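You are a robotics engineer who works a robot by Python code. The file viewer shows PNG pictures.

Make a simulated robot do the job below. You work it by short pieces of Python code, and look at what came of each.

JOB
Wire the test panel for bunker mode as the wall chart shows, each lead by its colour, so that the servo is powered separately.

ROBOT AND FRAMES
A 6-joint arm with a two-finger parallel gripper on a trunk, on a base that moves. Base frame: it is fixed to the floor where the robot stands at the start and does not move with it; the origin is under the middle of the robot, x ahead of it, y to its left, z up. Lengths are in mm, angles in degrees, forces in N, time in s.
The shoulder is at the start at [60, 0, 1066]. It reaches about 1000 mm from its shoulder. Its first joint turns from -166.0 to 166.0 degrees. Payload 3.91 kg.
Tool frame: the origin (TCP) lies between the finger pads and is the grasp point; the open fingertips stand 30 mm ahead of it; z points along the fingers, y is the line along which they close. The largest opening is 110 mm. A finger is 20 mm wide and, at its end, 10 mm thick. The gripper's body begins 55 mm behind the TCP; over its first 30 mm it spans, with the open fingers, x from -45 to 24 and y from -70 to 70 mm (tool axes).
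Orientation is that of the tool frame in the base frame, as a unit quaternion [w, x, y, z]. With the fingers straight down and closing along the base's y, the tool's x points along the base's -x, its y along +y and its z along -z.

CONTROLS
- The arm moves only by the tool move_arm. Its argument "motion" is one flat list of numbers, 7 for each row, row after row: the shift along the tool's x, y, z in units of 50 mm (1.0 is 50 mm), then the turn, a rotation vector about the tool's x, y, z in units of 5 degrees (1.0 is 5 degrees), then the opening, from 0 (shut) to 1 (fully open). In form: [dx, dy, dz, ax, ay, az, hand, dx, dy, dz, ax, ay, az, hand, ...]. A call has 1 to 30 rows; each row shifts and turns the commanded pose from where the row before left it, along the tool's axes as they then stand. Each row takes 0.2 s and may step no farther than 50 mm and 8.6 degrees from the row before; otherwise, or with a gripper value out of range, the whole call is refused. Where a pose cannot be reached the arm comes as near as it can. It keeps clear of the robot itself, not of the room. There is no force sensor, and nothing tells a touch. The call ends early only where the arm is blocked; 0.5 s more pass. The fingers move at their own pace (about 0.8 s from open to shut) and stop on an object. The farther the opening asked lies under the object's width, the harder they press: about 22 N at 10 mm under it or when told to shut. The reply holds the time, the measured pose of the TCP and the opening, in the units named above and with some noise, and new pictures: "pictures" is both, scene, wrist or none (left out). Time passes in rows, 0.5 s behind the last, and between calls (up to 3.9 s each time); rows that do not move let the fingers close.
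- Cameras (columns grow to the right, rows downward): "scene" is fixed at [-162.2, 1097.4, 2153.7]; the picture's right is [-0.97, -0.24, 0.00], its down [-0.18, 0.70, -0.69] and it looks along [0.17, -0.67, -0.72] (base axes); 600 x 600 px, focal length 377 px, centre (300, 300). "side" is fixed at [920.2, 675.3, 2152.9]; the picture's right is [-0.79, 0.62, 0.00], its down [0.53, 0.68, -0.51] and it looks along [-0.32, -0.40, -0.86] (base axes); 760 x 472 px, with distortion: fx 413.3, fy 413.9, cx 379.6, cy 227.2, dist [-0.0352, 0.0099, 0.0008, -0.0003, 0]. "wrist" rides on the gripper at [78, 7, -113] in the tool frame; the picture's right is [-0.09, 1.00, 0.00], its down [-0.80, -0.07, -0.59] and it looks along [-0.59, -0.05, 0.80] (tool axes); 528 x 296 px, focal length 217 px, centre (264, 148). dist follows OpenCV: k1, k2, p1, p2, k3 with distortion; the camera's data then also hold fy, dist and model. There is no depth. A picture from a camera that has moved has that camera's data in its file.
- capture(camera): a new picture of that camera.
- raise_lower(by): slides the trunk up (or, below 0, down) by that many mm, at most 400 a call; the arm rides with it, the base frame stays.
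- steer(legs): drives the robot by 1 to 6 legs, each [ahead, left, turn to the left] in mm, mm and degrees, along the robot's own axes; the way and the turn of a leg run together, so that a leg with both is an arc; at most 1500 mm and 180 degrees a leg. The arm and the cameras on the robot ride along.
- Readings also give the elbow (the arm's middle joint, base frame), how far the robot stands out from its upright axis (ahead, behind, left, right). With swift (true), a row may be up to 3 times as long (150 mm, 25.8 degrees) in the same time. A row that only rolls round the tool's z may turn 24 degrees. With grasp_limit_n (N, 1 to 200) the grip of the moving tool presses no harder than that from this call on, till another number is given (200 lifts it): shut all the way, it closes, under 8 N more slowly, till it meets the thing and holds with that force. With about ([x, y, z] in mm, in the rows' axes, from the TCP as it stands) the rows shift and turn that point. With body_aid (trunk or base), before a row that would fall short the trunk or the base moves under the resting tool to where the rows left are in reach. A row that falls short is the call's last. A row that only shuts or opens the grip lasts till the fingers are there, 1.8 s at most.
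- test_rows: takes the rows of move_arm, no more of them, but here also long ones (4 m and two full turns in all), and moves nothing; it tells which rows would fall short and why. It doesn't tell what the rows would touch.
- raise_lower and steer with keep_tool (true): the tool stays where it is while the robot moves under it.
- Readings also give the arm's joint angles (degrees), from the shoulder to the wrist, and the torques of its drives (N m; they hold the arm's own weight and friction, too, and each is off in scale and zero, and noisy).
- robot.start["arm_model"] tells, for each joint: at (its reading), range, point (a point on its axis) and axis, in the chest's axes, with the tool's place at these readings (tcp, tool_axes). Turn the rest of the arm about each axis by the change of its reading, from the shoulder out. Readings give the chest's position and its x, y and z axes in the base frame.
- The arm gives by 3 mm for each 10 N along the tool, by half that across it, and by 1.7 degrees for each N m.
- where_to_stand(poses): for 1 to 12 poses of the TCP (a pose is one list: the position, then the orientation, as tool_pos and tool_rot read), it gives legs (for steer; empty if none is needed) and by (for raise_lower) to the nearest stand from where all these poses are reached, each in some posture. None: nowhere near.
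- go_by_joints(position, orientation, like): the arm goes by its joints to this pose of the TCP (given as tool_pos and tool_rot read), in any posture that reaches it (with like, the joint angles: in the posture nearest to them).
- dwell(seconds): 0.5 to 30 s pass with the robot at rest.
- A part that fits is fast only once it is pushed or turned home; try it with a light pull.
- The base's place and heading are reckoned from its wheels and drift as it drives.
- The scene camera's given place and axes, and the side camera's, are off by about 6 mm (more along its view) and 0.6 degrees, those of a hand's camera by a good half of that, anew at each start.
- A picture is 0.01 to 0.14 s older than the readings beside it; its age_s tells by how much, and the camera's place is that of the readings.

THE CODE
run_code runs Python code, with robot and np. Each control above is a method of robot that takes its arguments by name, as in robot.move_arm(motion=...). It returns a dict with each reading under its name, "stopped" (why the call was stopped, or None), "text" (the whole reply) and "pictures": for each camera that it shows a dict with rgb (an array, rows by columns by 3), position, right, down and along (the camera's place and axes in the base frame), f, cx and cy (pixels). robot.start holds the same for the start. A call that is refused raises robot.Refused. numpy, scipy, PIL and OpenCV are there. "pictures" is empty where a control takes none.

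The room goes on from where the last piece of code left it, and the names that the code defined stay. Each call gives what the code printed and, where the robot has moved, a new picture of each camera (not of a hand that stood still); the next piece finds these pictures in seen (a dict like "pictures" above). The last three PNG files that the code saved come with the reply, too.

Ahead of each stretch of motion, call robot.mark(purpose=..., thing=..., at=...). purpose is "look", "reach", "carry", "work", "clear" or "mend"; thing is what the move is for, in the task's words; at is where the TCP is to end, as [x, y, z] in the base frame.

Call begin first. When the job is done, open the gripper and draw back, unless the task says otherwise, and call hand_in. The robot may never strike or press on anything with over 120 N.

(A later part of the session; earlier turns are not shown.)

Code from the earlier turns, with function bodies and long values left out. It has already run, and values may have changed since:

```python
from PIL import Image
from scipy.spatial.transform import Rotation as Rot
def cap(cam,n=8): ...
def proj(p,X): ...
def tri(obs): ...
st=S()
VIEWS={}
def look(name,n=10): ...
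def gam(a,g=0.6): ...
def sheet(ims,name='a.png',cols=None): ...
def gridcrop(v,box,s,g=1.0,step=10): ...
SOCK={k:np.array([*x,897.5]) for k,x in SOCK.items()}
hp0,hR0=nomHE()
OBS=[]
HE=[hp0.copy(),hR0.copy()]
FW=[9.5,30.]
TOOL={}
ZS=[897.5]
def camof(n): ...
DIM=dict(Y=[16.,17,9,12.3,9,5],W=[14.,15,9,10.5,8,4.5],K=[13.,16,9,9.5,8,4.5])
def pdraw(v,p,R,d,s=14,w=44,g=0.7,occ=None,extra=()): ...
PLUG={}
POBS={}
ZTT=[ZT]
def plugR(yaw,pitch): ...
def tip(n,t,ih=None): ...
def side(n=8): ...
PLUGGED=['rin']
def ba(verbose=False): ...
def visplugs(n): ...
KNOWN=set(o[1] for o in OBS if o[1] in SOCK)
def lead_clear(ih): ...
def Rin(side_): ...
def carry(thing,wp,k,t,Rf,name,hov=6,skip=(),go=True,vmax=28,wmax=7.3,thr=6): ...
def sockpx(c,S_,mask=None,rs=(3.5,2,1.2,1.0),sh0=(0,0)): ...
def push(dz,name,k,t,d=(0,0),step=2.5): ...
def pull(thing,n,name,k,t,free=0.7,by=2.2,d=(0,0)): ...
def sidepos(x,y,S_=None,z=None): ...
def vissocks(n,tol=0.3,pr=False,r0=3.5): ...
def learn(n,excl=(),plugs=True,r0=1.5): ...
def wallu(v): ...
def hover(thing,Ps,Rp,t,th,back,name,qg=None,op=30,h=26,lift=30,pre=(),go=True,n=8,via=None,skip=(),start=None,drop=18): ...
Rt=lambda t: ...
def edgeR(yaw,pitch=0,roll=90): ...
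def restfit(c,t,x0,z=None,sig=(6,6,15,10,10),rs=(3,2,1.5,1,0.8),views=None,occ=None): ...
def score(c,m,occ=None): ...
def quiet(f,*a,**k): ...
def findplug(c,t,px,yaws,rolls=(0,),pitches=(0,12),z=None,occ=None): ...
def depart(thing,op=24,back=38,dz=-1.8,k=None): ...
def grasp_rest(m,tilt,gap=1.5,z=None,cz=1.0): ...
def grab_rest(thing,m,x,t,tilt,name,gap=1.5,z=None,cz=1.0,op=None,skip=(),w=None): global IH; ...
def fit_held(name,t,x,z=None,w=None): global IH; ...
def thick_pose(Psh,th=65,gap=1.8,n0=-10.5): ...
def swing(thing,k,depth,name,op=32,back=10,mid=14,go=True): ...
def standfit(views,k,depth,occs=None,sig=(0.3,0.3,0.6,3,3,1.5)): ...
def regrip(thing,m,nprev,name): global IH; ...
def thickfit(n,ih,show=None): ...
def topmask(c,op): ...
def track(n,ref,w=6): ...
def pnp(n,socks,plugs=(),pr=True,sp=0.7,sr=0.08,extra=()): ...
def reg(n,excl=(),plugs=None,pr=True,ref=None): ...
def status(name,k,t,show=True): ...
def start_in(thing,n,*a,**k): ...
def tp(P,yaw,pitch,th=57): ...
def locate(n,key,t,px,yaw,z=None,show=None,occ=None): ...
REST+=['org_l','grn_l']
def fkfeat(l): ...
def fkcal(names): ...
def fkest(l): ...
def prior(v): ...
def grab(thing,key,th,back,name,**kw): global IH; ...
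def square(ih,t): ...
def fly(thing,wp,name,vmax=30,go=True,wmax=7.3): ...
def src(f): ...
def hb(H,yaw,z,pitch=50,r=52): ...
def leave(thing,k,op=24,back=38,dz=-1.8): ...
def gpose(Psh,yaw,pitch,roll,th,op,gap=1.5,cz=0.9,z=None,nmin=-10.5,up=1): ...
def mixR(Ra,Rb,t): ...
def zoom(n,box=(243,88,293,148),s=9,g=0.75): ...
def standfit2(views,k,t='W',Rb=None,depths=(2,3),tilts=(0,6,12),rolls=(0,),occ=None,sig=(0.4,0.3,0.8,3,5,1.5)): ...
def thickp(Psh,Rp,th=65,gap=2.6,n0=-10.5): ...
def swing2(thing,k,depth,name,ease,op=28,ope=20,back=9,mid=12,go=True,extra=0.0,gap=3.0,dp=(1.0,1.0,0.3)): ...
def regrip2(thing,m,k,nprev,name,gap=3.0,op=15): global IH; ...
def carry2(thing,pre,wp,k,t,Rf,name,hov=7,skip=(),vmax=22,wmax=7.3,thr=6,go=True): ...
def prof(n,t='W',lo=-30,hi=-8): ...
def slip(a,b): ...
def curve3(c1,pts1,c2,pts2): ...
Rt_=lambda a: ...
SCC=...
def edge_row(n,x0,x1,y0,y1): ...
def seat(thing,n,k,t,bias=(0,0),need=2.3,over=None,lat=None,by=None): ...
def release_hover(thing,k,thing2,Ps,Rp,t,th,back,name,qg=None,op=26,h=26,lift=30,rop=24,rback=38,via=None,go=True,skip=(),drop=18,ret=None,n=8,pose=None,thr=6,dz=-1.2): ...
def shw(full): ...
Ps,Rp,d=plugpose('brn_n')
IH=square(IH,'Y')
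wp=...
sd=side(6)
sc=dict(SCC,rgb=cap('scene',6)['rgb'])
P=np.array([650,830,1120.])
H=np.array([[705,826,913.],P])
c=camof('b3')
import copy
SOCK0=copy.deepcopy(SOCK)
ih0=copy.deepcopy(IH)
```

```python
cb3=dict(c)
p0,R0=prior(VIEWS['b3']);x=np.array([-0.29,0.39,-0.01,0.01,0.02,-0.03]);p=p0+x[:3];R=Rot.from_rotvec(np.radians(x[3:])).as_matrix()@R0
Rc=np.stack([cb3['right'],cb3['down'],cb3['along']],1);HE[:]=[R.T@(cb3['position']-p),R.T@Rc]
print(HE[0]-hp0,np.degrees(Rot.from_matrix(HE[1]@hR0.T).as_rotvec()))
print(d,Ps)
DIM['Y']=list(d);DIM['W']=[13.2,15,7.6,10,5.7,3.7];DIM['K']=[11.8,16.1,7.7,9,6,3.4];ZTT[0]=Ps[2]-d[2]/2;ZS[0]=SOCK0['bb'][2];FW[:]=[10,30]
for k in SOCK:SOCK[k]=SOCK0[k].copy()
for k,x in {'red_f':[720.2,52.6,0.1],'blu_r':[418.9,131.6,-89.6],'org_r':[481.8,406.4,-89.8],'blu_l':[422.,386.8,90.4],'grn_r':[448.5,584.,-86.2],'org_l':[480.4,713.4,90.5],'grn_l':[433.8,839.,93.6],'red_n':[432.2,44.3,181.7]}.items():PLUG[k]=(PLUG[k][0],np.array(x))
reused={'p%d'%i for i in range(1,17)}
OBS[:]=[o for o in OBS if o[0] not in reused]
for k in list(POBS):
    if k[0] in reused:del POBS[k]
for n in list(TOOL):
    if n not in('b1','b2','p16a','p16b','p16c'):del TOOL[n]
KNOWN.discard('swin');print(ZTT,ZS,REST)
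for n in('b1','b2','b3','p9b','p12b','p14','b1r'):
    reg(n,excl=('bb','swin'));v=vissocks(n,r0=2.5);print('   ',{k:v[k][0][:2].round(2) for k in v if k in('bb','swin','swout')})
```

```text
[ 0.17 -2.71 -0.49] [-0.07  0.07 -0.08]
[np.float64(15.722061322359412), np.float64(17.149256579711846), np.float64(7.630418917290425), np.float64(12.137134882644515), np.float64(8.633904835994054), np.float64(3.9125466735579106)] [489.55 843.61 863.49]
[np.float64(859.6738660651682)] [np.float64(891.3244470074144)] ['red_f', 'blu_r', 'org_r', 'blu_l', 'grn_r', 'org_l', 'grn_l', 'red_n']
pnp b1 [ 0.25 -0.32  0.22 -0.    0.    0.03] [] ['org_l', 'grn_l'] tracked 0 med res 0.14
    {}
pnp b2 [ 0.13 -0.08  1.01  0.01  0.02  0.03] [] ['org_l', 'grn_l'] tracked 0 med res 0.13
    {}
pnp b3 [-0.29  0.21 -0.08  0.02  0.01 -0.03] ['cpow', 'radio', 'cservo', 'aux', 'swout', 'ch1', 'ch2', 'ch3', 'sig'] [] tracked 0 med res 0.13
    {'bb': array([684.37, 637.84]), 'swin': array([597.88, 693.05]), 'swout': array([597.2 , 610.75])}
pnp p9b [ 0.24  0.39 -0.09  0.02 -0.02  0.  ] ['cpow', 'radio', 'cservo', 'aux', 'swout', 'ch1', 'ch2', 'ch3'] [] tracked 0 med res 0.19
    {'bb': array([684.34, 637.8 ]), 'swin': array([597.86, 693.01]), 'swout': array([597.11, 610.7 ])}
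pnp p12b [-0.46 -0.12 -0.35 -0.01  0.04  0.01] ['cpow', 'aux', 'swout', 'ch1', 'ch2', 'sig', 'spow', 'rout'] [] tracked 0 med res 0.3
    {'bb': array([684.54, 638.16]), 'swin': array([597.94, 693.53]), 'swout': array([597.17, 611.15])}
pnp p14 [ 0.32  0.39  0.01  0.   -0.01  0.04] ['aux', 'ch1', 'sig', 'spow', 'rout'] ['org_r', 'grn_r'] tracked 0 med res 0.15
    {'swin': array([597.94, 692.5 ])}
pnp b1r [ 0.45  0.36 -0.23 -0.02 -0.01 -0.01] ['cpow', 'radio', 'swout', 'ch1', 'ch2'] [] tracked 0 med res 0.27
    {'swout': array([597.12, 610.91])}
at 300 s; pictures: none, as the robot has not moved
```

```python
SOCK['bb'][:2]=[684.4,637.9];SOCK['swin'][:2]=[597.9,693.05];SOCK['swout'][:2]=[597.2,610.85];KNOWN.add('swin')
wp2=[hb((630,795),168,1122,r=65),hb((530,700),150,1118,r=65),hb((495,500),125,1105,r=65),hb((484,280),103,1090,r=65),hb((480,150),93,1078,r=65),hb((480,110),90,1068,r=65)]
path=fly('brown lead',wp2,'b4',vmax=31)
sd=side(4);sc=dict(SCC,rgb=cap('scene',4)['rgb'])
H=np.array([[480,110,888.],[480,175,1068]]);print(proj(sd,H),proj(sc,H),proj(camof('b4'),H))
sheet([gridcrop(sd,(290,150,410,270),7,0.8),gridcrop(sc,(170,220,290,340),7,0.8)],'b.png')
```

```text
rows 26 qmin [-48.   7.  40.   4.  74.  48.] qmax [ 31.  46. 100.   6.  97.  80.] end [31. 24. 85.  5. 74. 57.] maxstep 8.0 OK
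every row is in reach
t 309.6 p [ 482.22  172.95 1106.2 ] err [2.24 0.45 0.31] rot err [ 0.1  -0.55  0.49] op 15.0 q [30.7 23.6 85.3  5.  74.1 56.7] tq [  0.94 -16.55  -8.54  -0.83   0.05   0.2 ] chest [  73.18  445.64 1065.7 ]  
[[341.6  192.73]
 [340.17 176.91]] [[233.69 277.25]
 [217.5  255.05]] [[268.6  111.08]
 [265.06 116.89]]
at 311 s; pictures: scene, wrist, side, b.png
```

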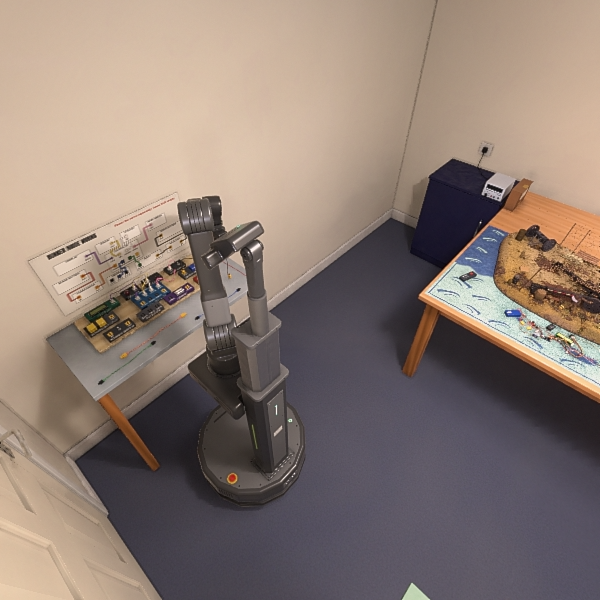

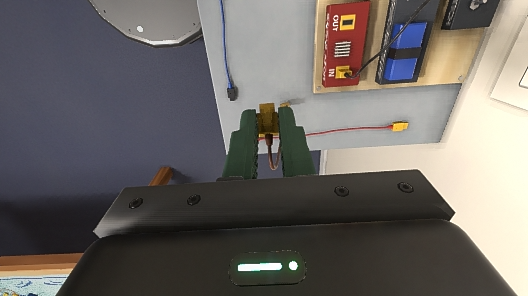

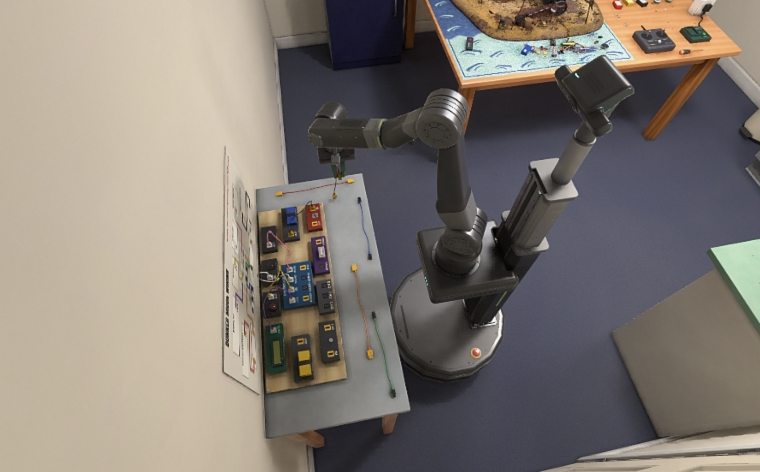

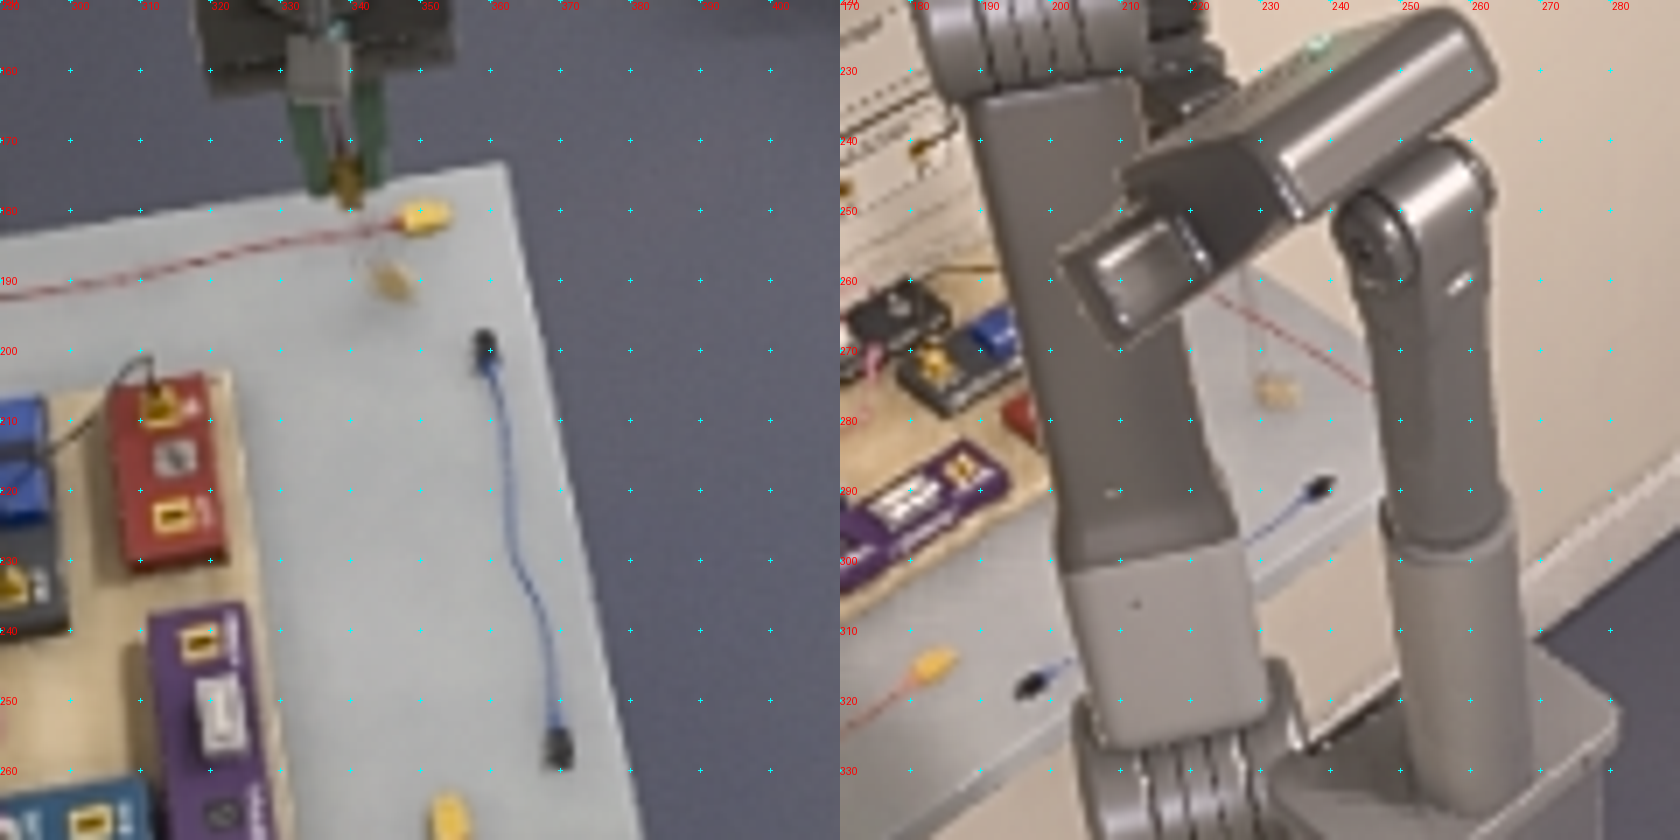

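```python
ims=[]
for i in range(12):
    s1=side(1);ims.append(Image.fromarray(s1['rgb']).crop((320,165,365,210)).resize((270,270),Image.BICUBIC))
sheet(ims,'a.png',cols=6)
look('b4',8);reg('b4');gridcrop(VIEWS['b4'],(220,0,440,130),8,0.8).save('b.png')
```

```text
pnp b4 [-0.23  0.08 -0.07  0.    0.01  0.01] ['rout'] [] tracked 0 med res 0.26
at 314 s; pictures: a.png, b.png
```

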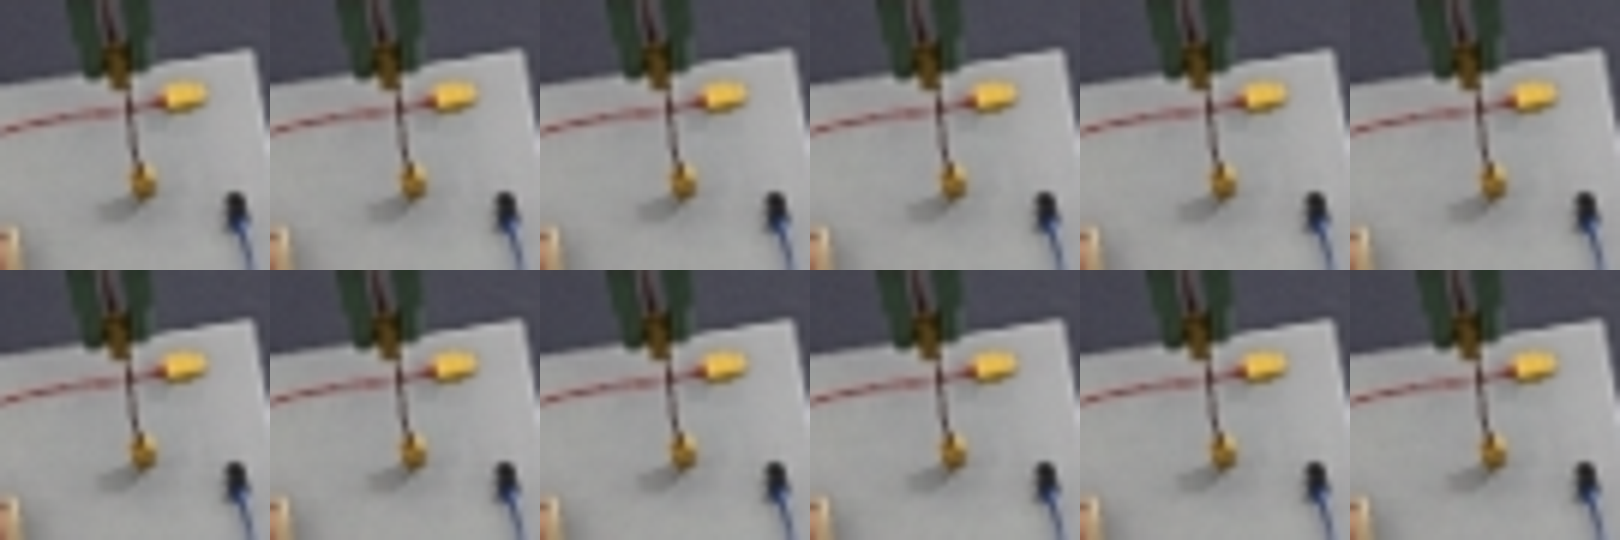

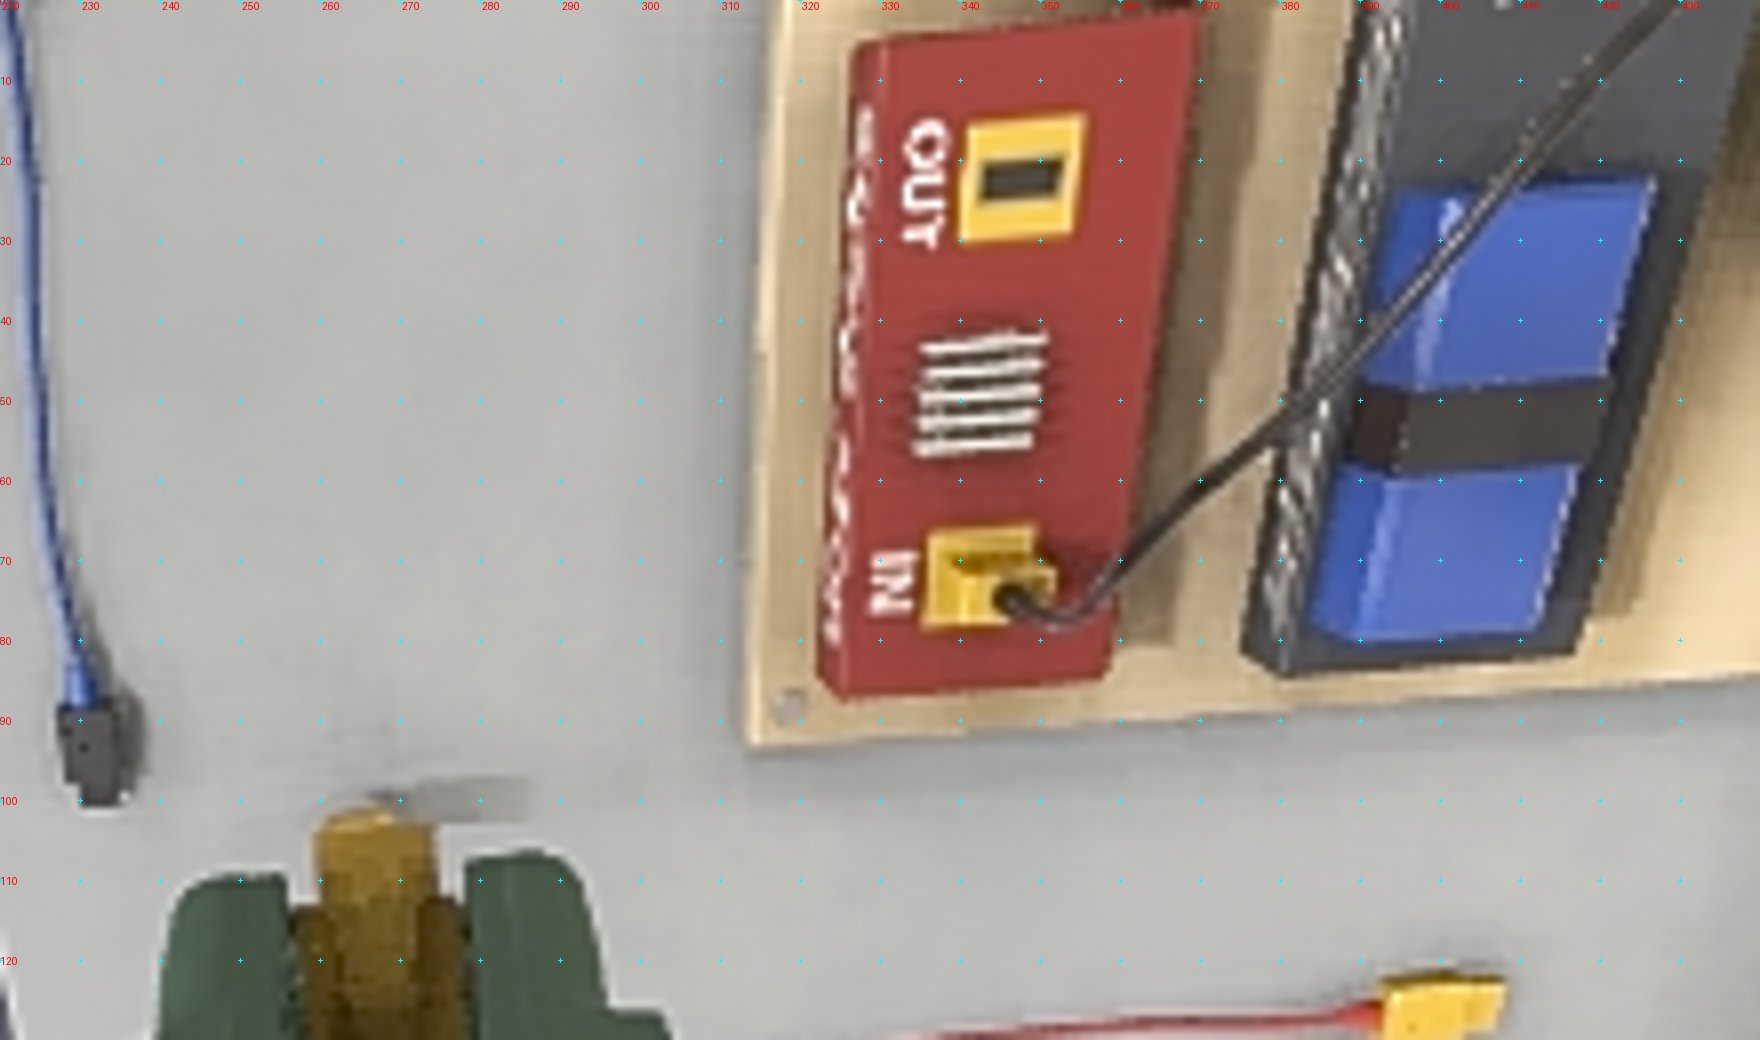

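```python
c=camof('b4');sd=side(8);sc=dict(SCC,rgb=cap('scene',8)['rgb'])
print(tri([(c,(265,103)),(sd,(343.8,196))]))
for x in curve3(c,[(346,74.5),(352,78),(358,73),(367,62),(380,52),(392,41),(404,27),(416,13),(428,1)],sd,[(312,207),(311.7,203),(310.5,201),(308,202.5),(305,207.5),(301,211.5),(297,214),(293,217.5),(290.5,221),(290,226),(290.3,232)]):print(x)
sheet([gridcrop(sd,(280,165,370,240),9,0.8),gridcrop(sc,(170,235,260,310),9,0.8)],'b.png')
```

```text
(array([474.37, 122.73, 882.92]), [0.45745724541460325, 0.4574572454146184])
(array([595., 163., 904.]), 0.0)
(array([593., 165., 935.]), 0.1)
(array([593., 175., 953.]), 0.0)
(array([591., 192., 977.]), 0.0)
(array([698., 169., 777.]), 0.0)
(array([ 597.,  215., 1010.]), 0.0)
(array([ 608.,  224., 1005.]), 0.0)
(array([ 605.,  235., 1023.]), 0.0)
(array([ 619.,  242., 1012.]), 0.0)
at 314 s; pictures: b.png
```

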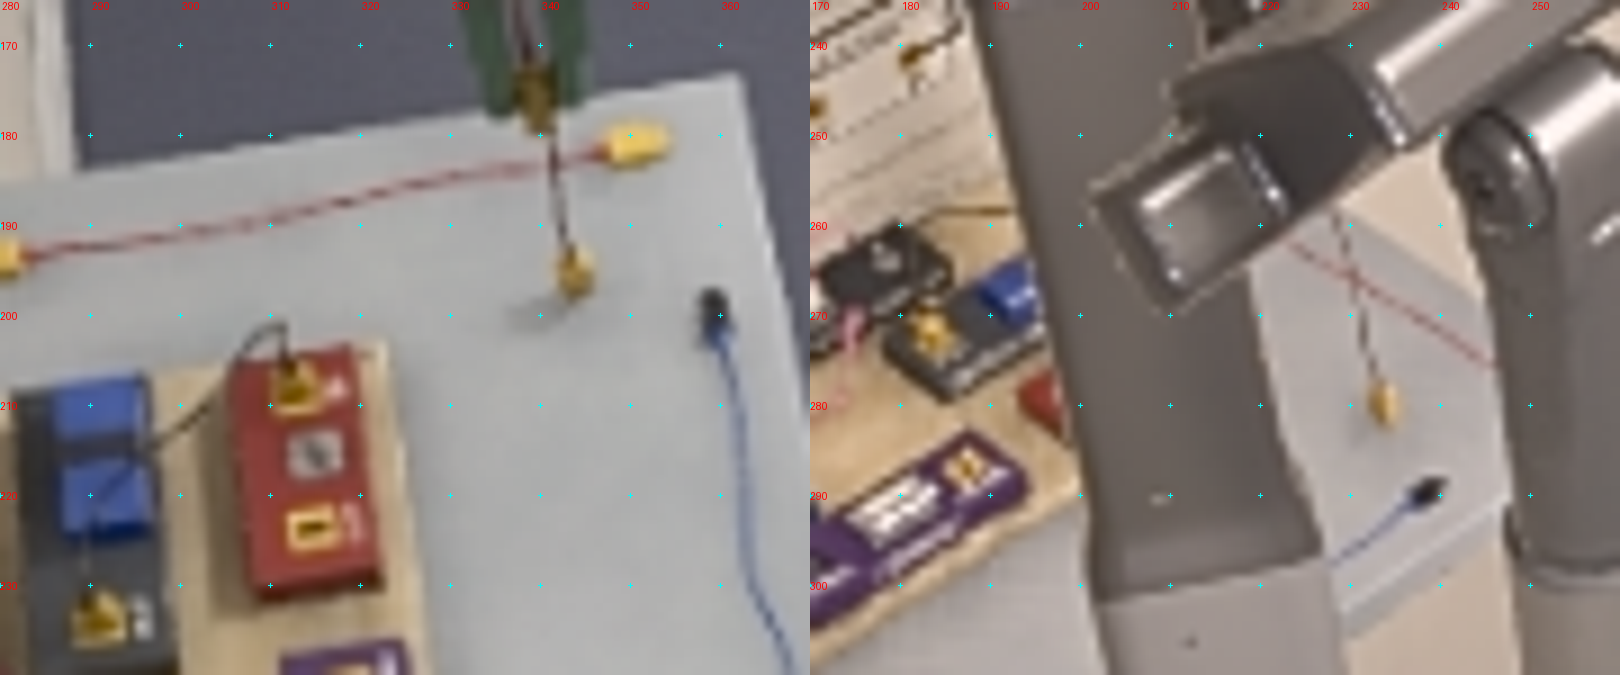

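```python
st.dp=np.array([1.6,1.5,0.2]);st.dr=np.radians([-0.1,-0.35,0.25])
wp=[([481,186,1048],plugR(90,52)),([490,218,1003],plugR(90,60)),([520,250,962],plugR(90,74)),([563,248,936],plugR(89.5,87))]
path=carry2('brown lead',[],wp,'rout','Y',Rin(1),'b5',hov=7,vmax=22,go=True)
```

```text
rows 14 qmin [  2.  23.  88. -53.  44.  58.] qmax [ 30.  45. 108.   4.  71. 129.] end [  4.  45. 102. -53.  45. 129.] maxstep 11.0 OK
every row is in reach
t 316.8 p [594.47 251.39 939.3 ] err [1.52 2.54 1.25] rot err [ 0.1  -0.51  0.18] op 15.0 q [  3.8  44.5 102.  -53.4  44.9 128.9] tq [  0.82 -20.19  -5.01  -0.78   0.22   0.29] chest [  73.76  445.61 1064.7 ]  
pnp b5 [ 0.75  0.65 -0.98  0.   -0.01 -0.01] ['spow', 'rout'] [] tracked 0 med res 0.27
tip [0.66 2.24 6.3 ]
b5 cam [ 0.67 -1.13  0.43  0.07  0.03  0.08] read [-0.72 -1.01  1.64 -0.07 -0.08  0.02] 
    fk [-1.36 -1.3   3.04 -0.04 -0.04 -0.  ] cmd [-2.24 -3.55  0.39 -0.17  0.43 -0.16]
at 318 s; pictures: scene, wrist, side, a.png
```

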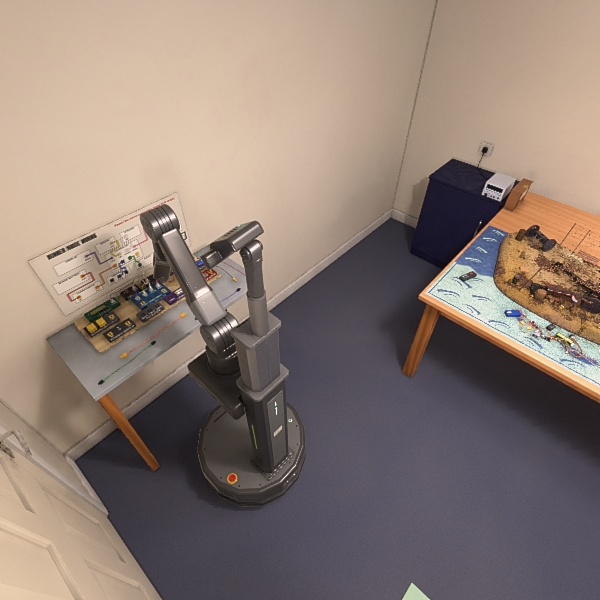

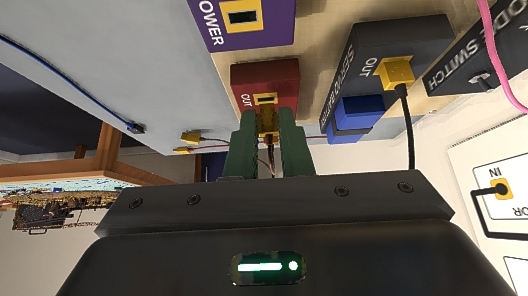

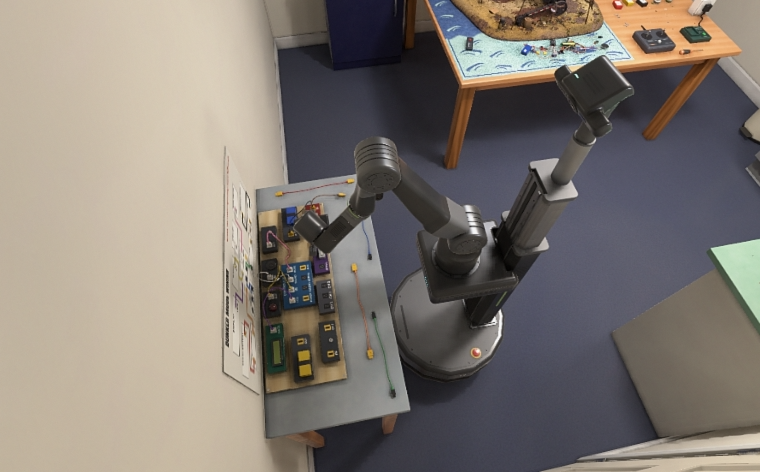

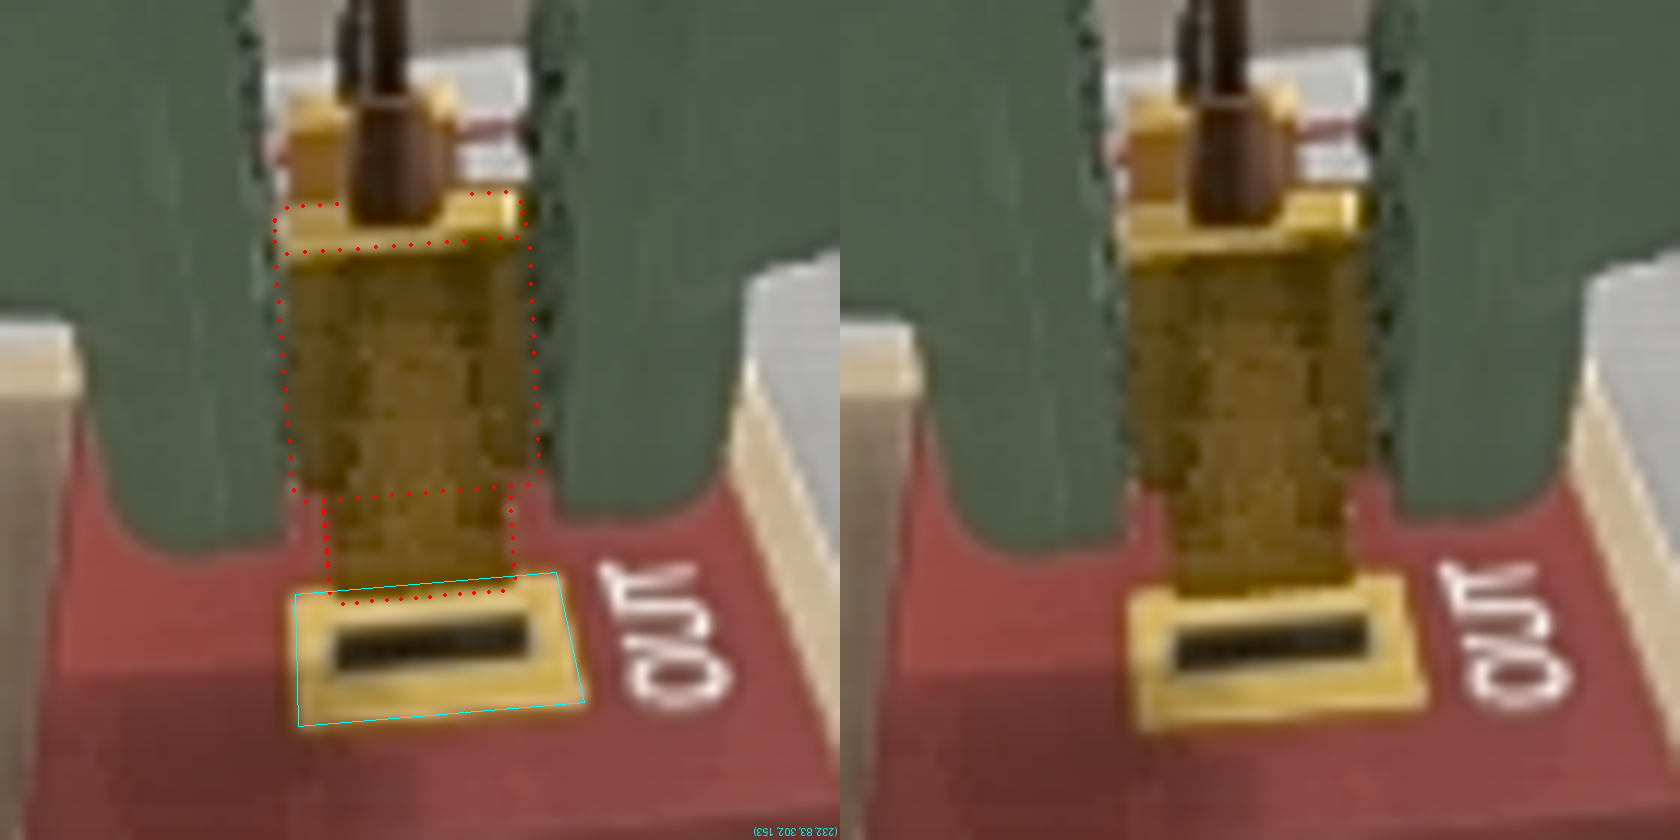

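```python
def seated(n,k,t,s=10,dz=0):
    c=camof(n);return pdraw(c,SOCK[k]+[0,0,dz],Rin(1),DIM[t],s=s)
seated('b5','sb','Y').save('b.png')
print(seat('brown lead','b5','rout','Y'))
```

```text
t 319.0 p [594.76 248.26 929.9 ] err [2.47 1.65 1.96] rot err [-0.02 -0.43  0.22] op 15.0 q [  4.2  45.7 102.2 -55.   44.  130.5] tq [  0.3  -20.13  -3.3   -0.56   0.23   0.24] chest [  73.62  445.65 1064.8 ]  
pnp b5a [ 0.19  0.44 -0.04 -0.02  0.03 -0.02] [] ['blu_r'] tracked 10 med res 0.11
tip [ 0.21 -0.69 -2.05] lag [2.45 3.01 1.27]
plug in hand (0.0, np.float64(0.95), np.float64(0.95))
NOT IN
False
at 320 s; pictures: scene, wrist, side, b.png, a.png
```

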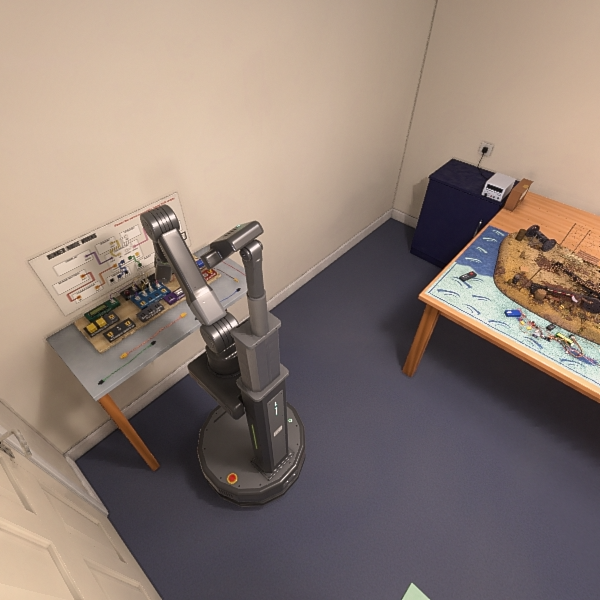

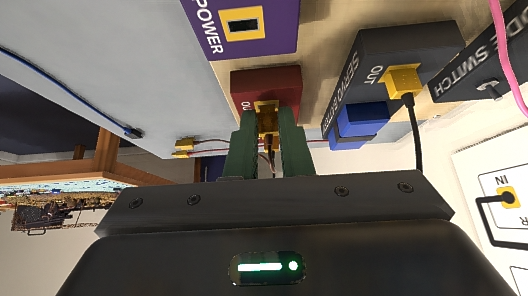

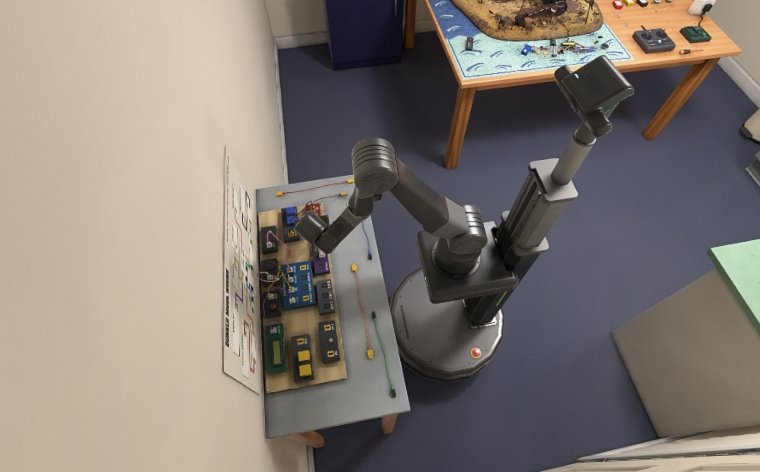

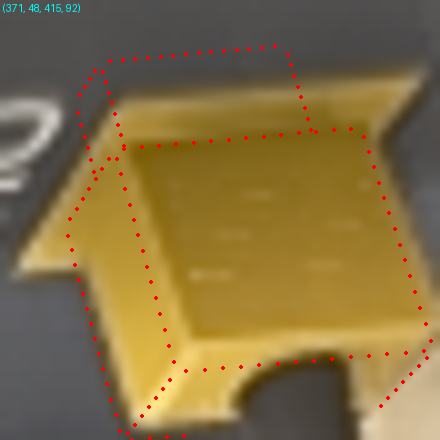

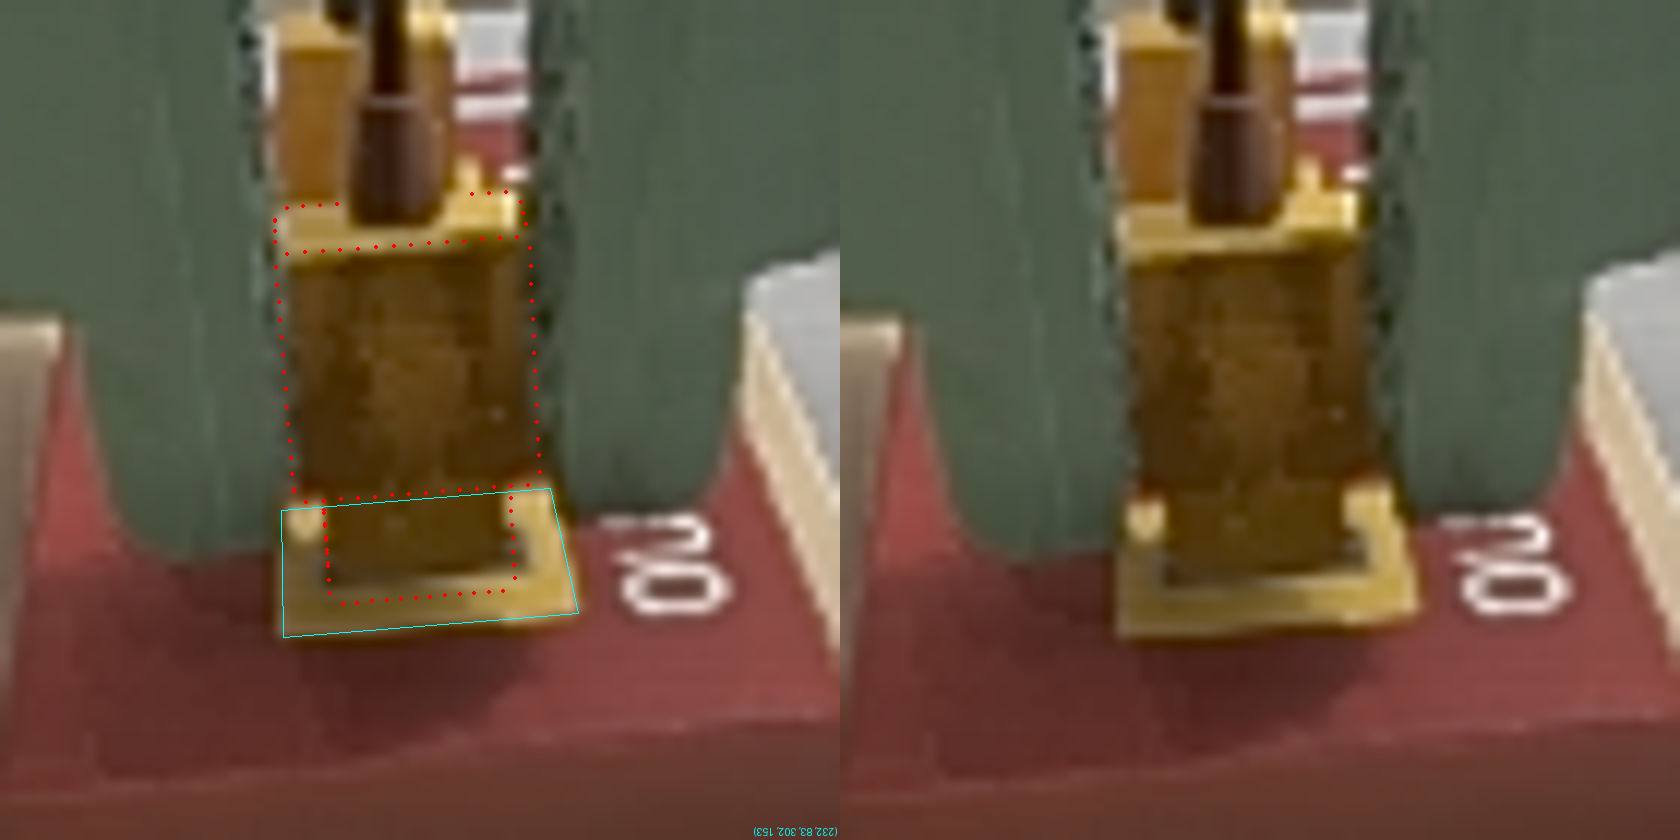

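```python
def home(thing,n,k,t,over=None,by=None):
    L=DIM[t][4];e=tip(n+'a',t)-SOCK[k];p,R=TOOL[n+'a'];lag=(p-st.p)[2]-st.free;over=over or (7.0 if t=='Y' else 6.0)
    zt=st.R[:2,2]/np.linalg.norm(st.R[:2,2]);d=0.5*zt;st.d=d
    e=push(L+e[2]+over-lag,n+'b',k,t,d=d);s_=slip(n+'a',n+'b');print('plug in hand',s_)
    if e[2]>-L+0.35 or abs(s_[0])>0.8:print('NOT HOME');return False
    e2=pull(thing,n+'b',n+'c',k,t,free=st.free,by=by or (1.8 if t=='Y' else 1.4),d=-np.array(d))
    if e2[2]<-L+0.45 and e2[2]<e[2]+0.5:PLUGGED.append(k);print('HOME');st.ref=None;return True
    print('LOOSE?');return False
def seat(thing,n,k,t,bias=(0,0.4),need=1.7,**kw):
    p,R=TOOL[n];st.free=(p-st.p)[2]
    e=start_in(thing,n,k,t,n+'a',bias,depth=3.8);s_=slip(n,n+'a');print('plug in hand',s_)
    if abs(s_[0])>1.0:print('SLIPPED?');return False
    if e[2]>-need:print('NOT IN');return False
    return home(thing,n,k,t,**kw)
print(home('brown lead','b5','rout','Y'))
```

```text
t 324.8 p [593.79 249.67 922.1 ] err [1.51 3.56 6.08] rot err [-0.6  -0.47  0.3 ] op 15.0 q [  4.2  46.8 102.4 -56.8  43.6 132.6] tq [  1.15 -13.45  -1.06   0.52  -0.91   0.22] chest [  73.95  447.18 1067.  ]  
pnp b5b [-0.02  0.88 -0.   -0.05  0.07 -0.01] [] ['blu_r'] tracked 10 med res 0.21
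tip [ 0.17 -0.5  -9.34] lag [2.39 4.12 5.67]
plug in hand (0.0, np.float64(0.99), np.float64(0.99))
t 326.0 p [593.89 249.27 922.5 ] err [ 1.6   2.66 -1.38] rot err [ 0.2  -0.27  0.27] op 15.0 q [  4.3  46.4 102.3 -55.6  43.4 131.3] tq [ -0.29 -24.15  -5.33  -1.08   0.72   0.25] chest [  74.42  446.07 1065.3 ]  
pnp b5c [ 0.34  0.14 -0.4  -0.03  0.03 -0.02] [] ['blu_r'] tracked 10 med res 0.14
tip [ 0.14 -0.47 -9.11] lag [ 2.44  3.1  -1.65]
panel (array([ 0., -1.]), 0.96) plug (array([0.  , 0.12]), 0.96)
HOME
True
at 327 s; pictures: scene, wrist, side, a.png
```

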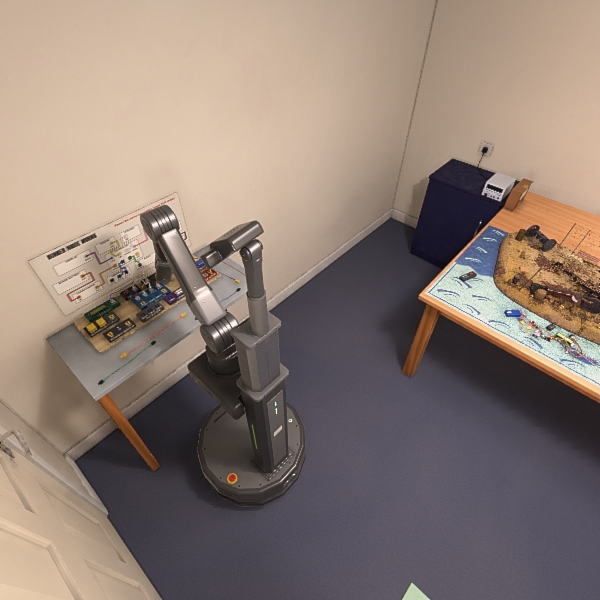

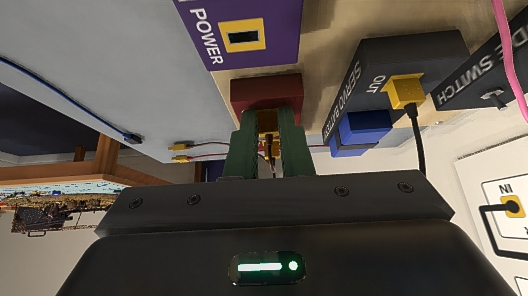

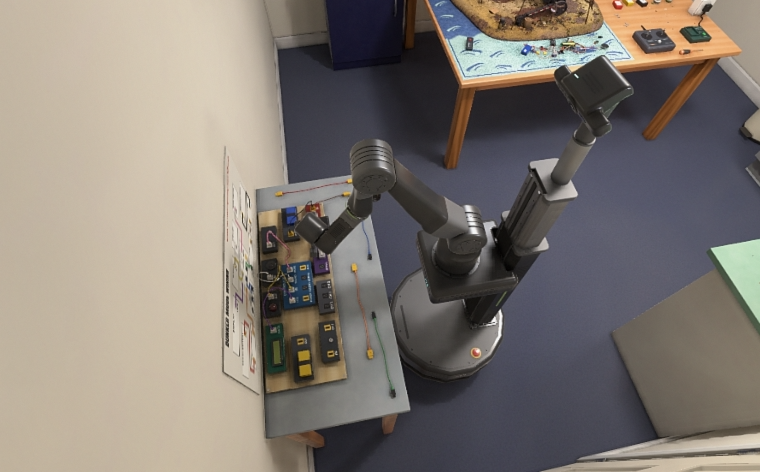

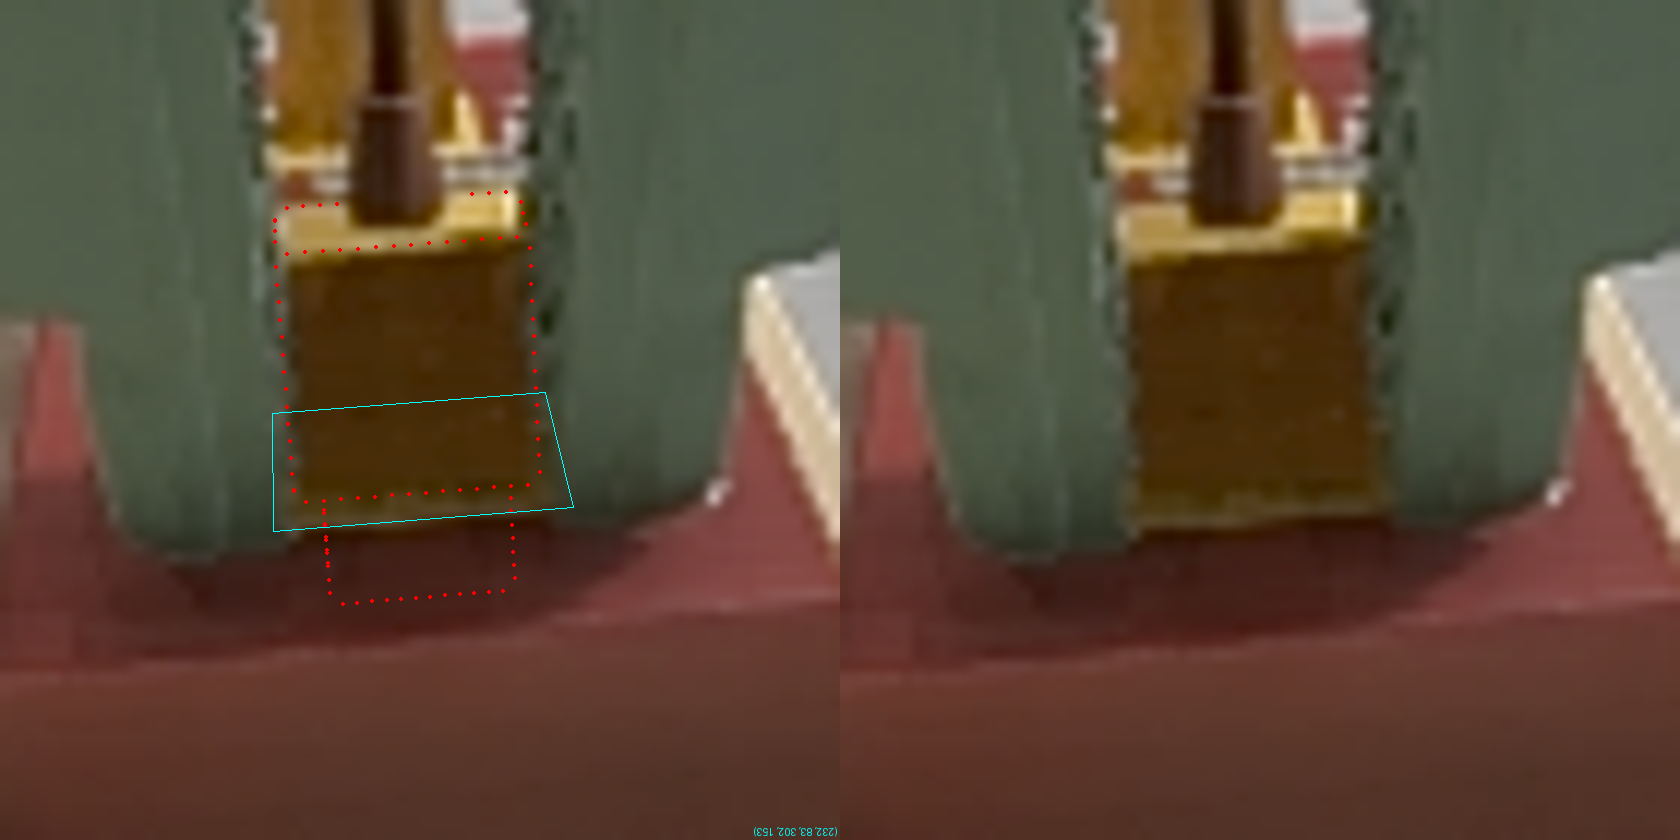

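```python
sd=side(10);sc=dict(SCC,rgb=cap('scene',10)['rgb'])
sheet([gridcrop(sd,(295,170,365,230),12,0.8),gridcrop(sc,(195,245,255,305),12,0.8)],'b.png')
gridcrop(VIEWS['b5c'],(155,125,290,190),12,0.8).save('a.png')
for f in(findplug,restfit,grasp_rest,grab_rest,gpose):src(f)
```

```text
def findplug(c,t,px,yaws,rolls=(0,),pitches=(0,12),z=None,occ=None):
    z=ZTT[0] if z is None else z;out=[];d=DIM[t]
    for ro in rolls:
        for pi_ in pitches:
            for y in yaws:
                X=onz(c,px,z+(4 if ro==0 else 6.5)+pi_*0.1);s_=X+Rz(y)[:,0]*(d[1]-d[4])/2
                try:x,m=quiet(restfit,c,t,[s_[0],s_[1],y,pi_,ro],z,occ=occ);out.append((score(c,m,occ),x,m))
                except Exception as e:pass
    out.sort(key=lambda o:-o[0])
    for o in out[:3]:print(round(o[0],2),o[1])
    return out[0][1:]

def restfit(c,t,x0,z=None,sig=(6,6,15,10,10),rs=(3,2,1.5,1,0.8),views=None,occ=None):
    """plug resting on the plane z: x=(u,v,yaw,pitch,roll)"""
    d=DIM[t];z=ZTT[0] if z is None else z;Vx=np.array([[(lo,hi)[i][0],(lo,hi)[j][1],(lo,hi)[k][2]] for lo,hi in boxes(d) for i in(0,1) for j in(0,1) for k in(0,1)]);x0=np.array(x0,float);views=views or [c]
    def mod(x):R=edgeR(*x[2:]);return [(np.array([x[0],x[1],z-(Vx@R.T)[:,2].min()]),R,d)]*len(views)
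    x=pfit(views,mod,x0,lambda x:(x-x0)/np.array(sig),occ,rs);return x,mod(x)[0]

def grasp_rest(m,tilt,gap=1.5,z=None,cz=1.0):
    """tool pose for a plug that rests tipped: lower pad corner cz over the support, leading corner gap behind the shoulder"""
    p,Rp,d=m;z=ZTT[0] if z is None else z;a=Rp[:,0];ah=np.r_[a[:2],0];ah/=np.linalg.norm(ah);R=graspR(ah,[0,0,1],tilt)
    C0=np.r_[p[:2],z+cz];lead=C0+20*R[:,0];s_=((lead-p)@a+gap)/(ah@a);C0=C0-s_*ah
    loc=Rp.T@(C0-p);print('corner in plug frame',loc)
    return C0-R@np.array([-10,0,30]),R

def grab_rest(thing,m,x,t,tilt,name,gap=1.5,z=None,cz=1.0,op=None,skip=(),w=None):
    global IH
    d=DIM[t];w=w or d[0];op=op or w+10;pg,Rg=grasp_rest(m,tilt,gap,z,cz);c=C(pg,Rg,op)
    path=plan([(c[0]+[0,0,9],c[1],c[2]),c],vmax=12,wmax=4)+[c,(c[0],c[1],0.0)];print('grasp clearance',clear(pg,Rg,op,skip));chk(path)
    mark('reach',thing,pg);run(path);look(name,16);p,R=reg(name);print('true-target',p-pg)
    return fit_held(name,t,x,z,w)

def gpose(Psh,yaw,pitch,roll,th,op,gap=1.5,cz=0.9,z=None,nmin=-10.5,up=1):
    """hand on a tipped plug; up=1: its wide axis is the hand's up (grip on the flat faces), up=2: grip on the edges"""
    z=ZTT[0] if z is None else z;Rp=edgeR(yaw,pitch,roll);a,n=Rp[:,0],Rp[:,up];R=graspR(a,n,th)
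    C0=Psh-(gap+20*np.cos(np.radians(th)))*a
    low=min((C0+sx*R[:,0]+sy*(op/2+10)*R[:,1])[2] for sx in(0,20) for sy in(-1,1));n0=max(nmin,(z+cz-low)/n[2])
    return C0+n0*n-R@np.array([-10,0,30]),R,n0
at 329 s; pictures: b.png, a.png
```

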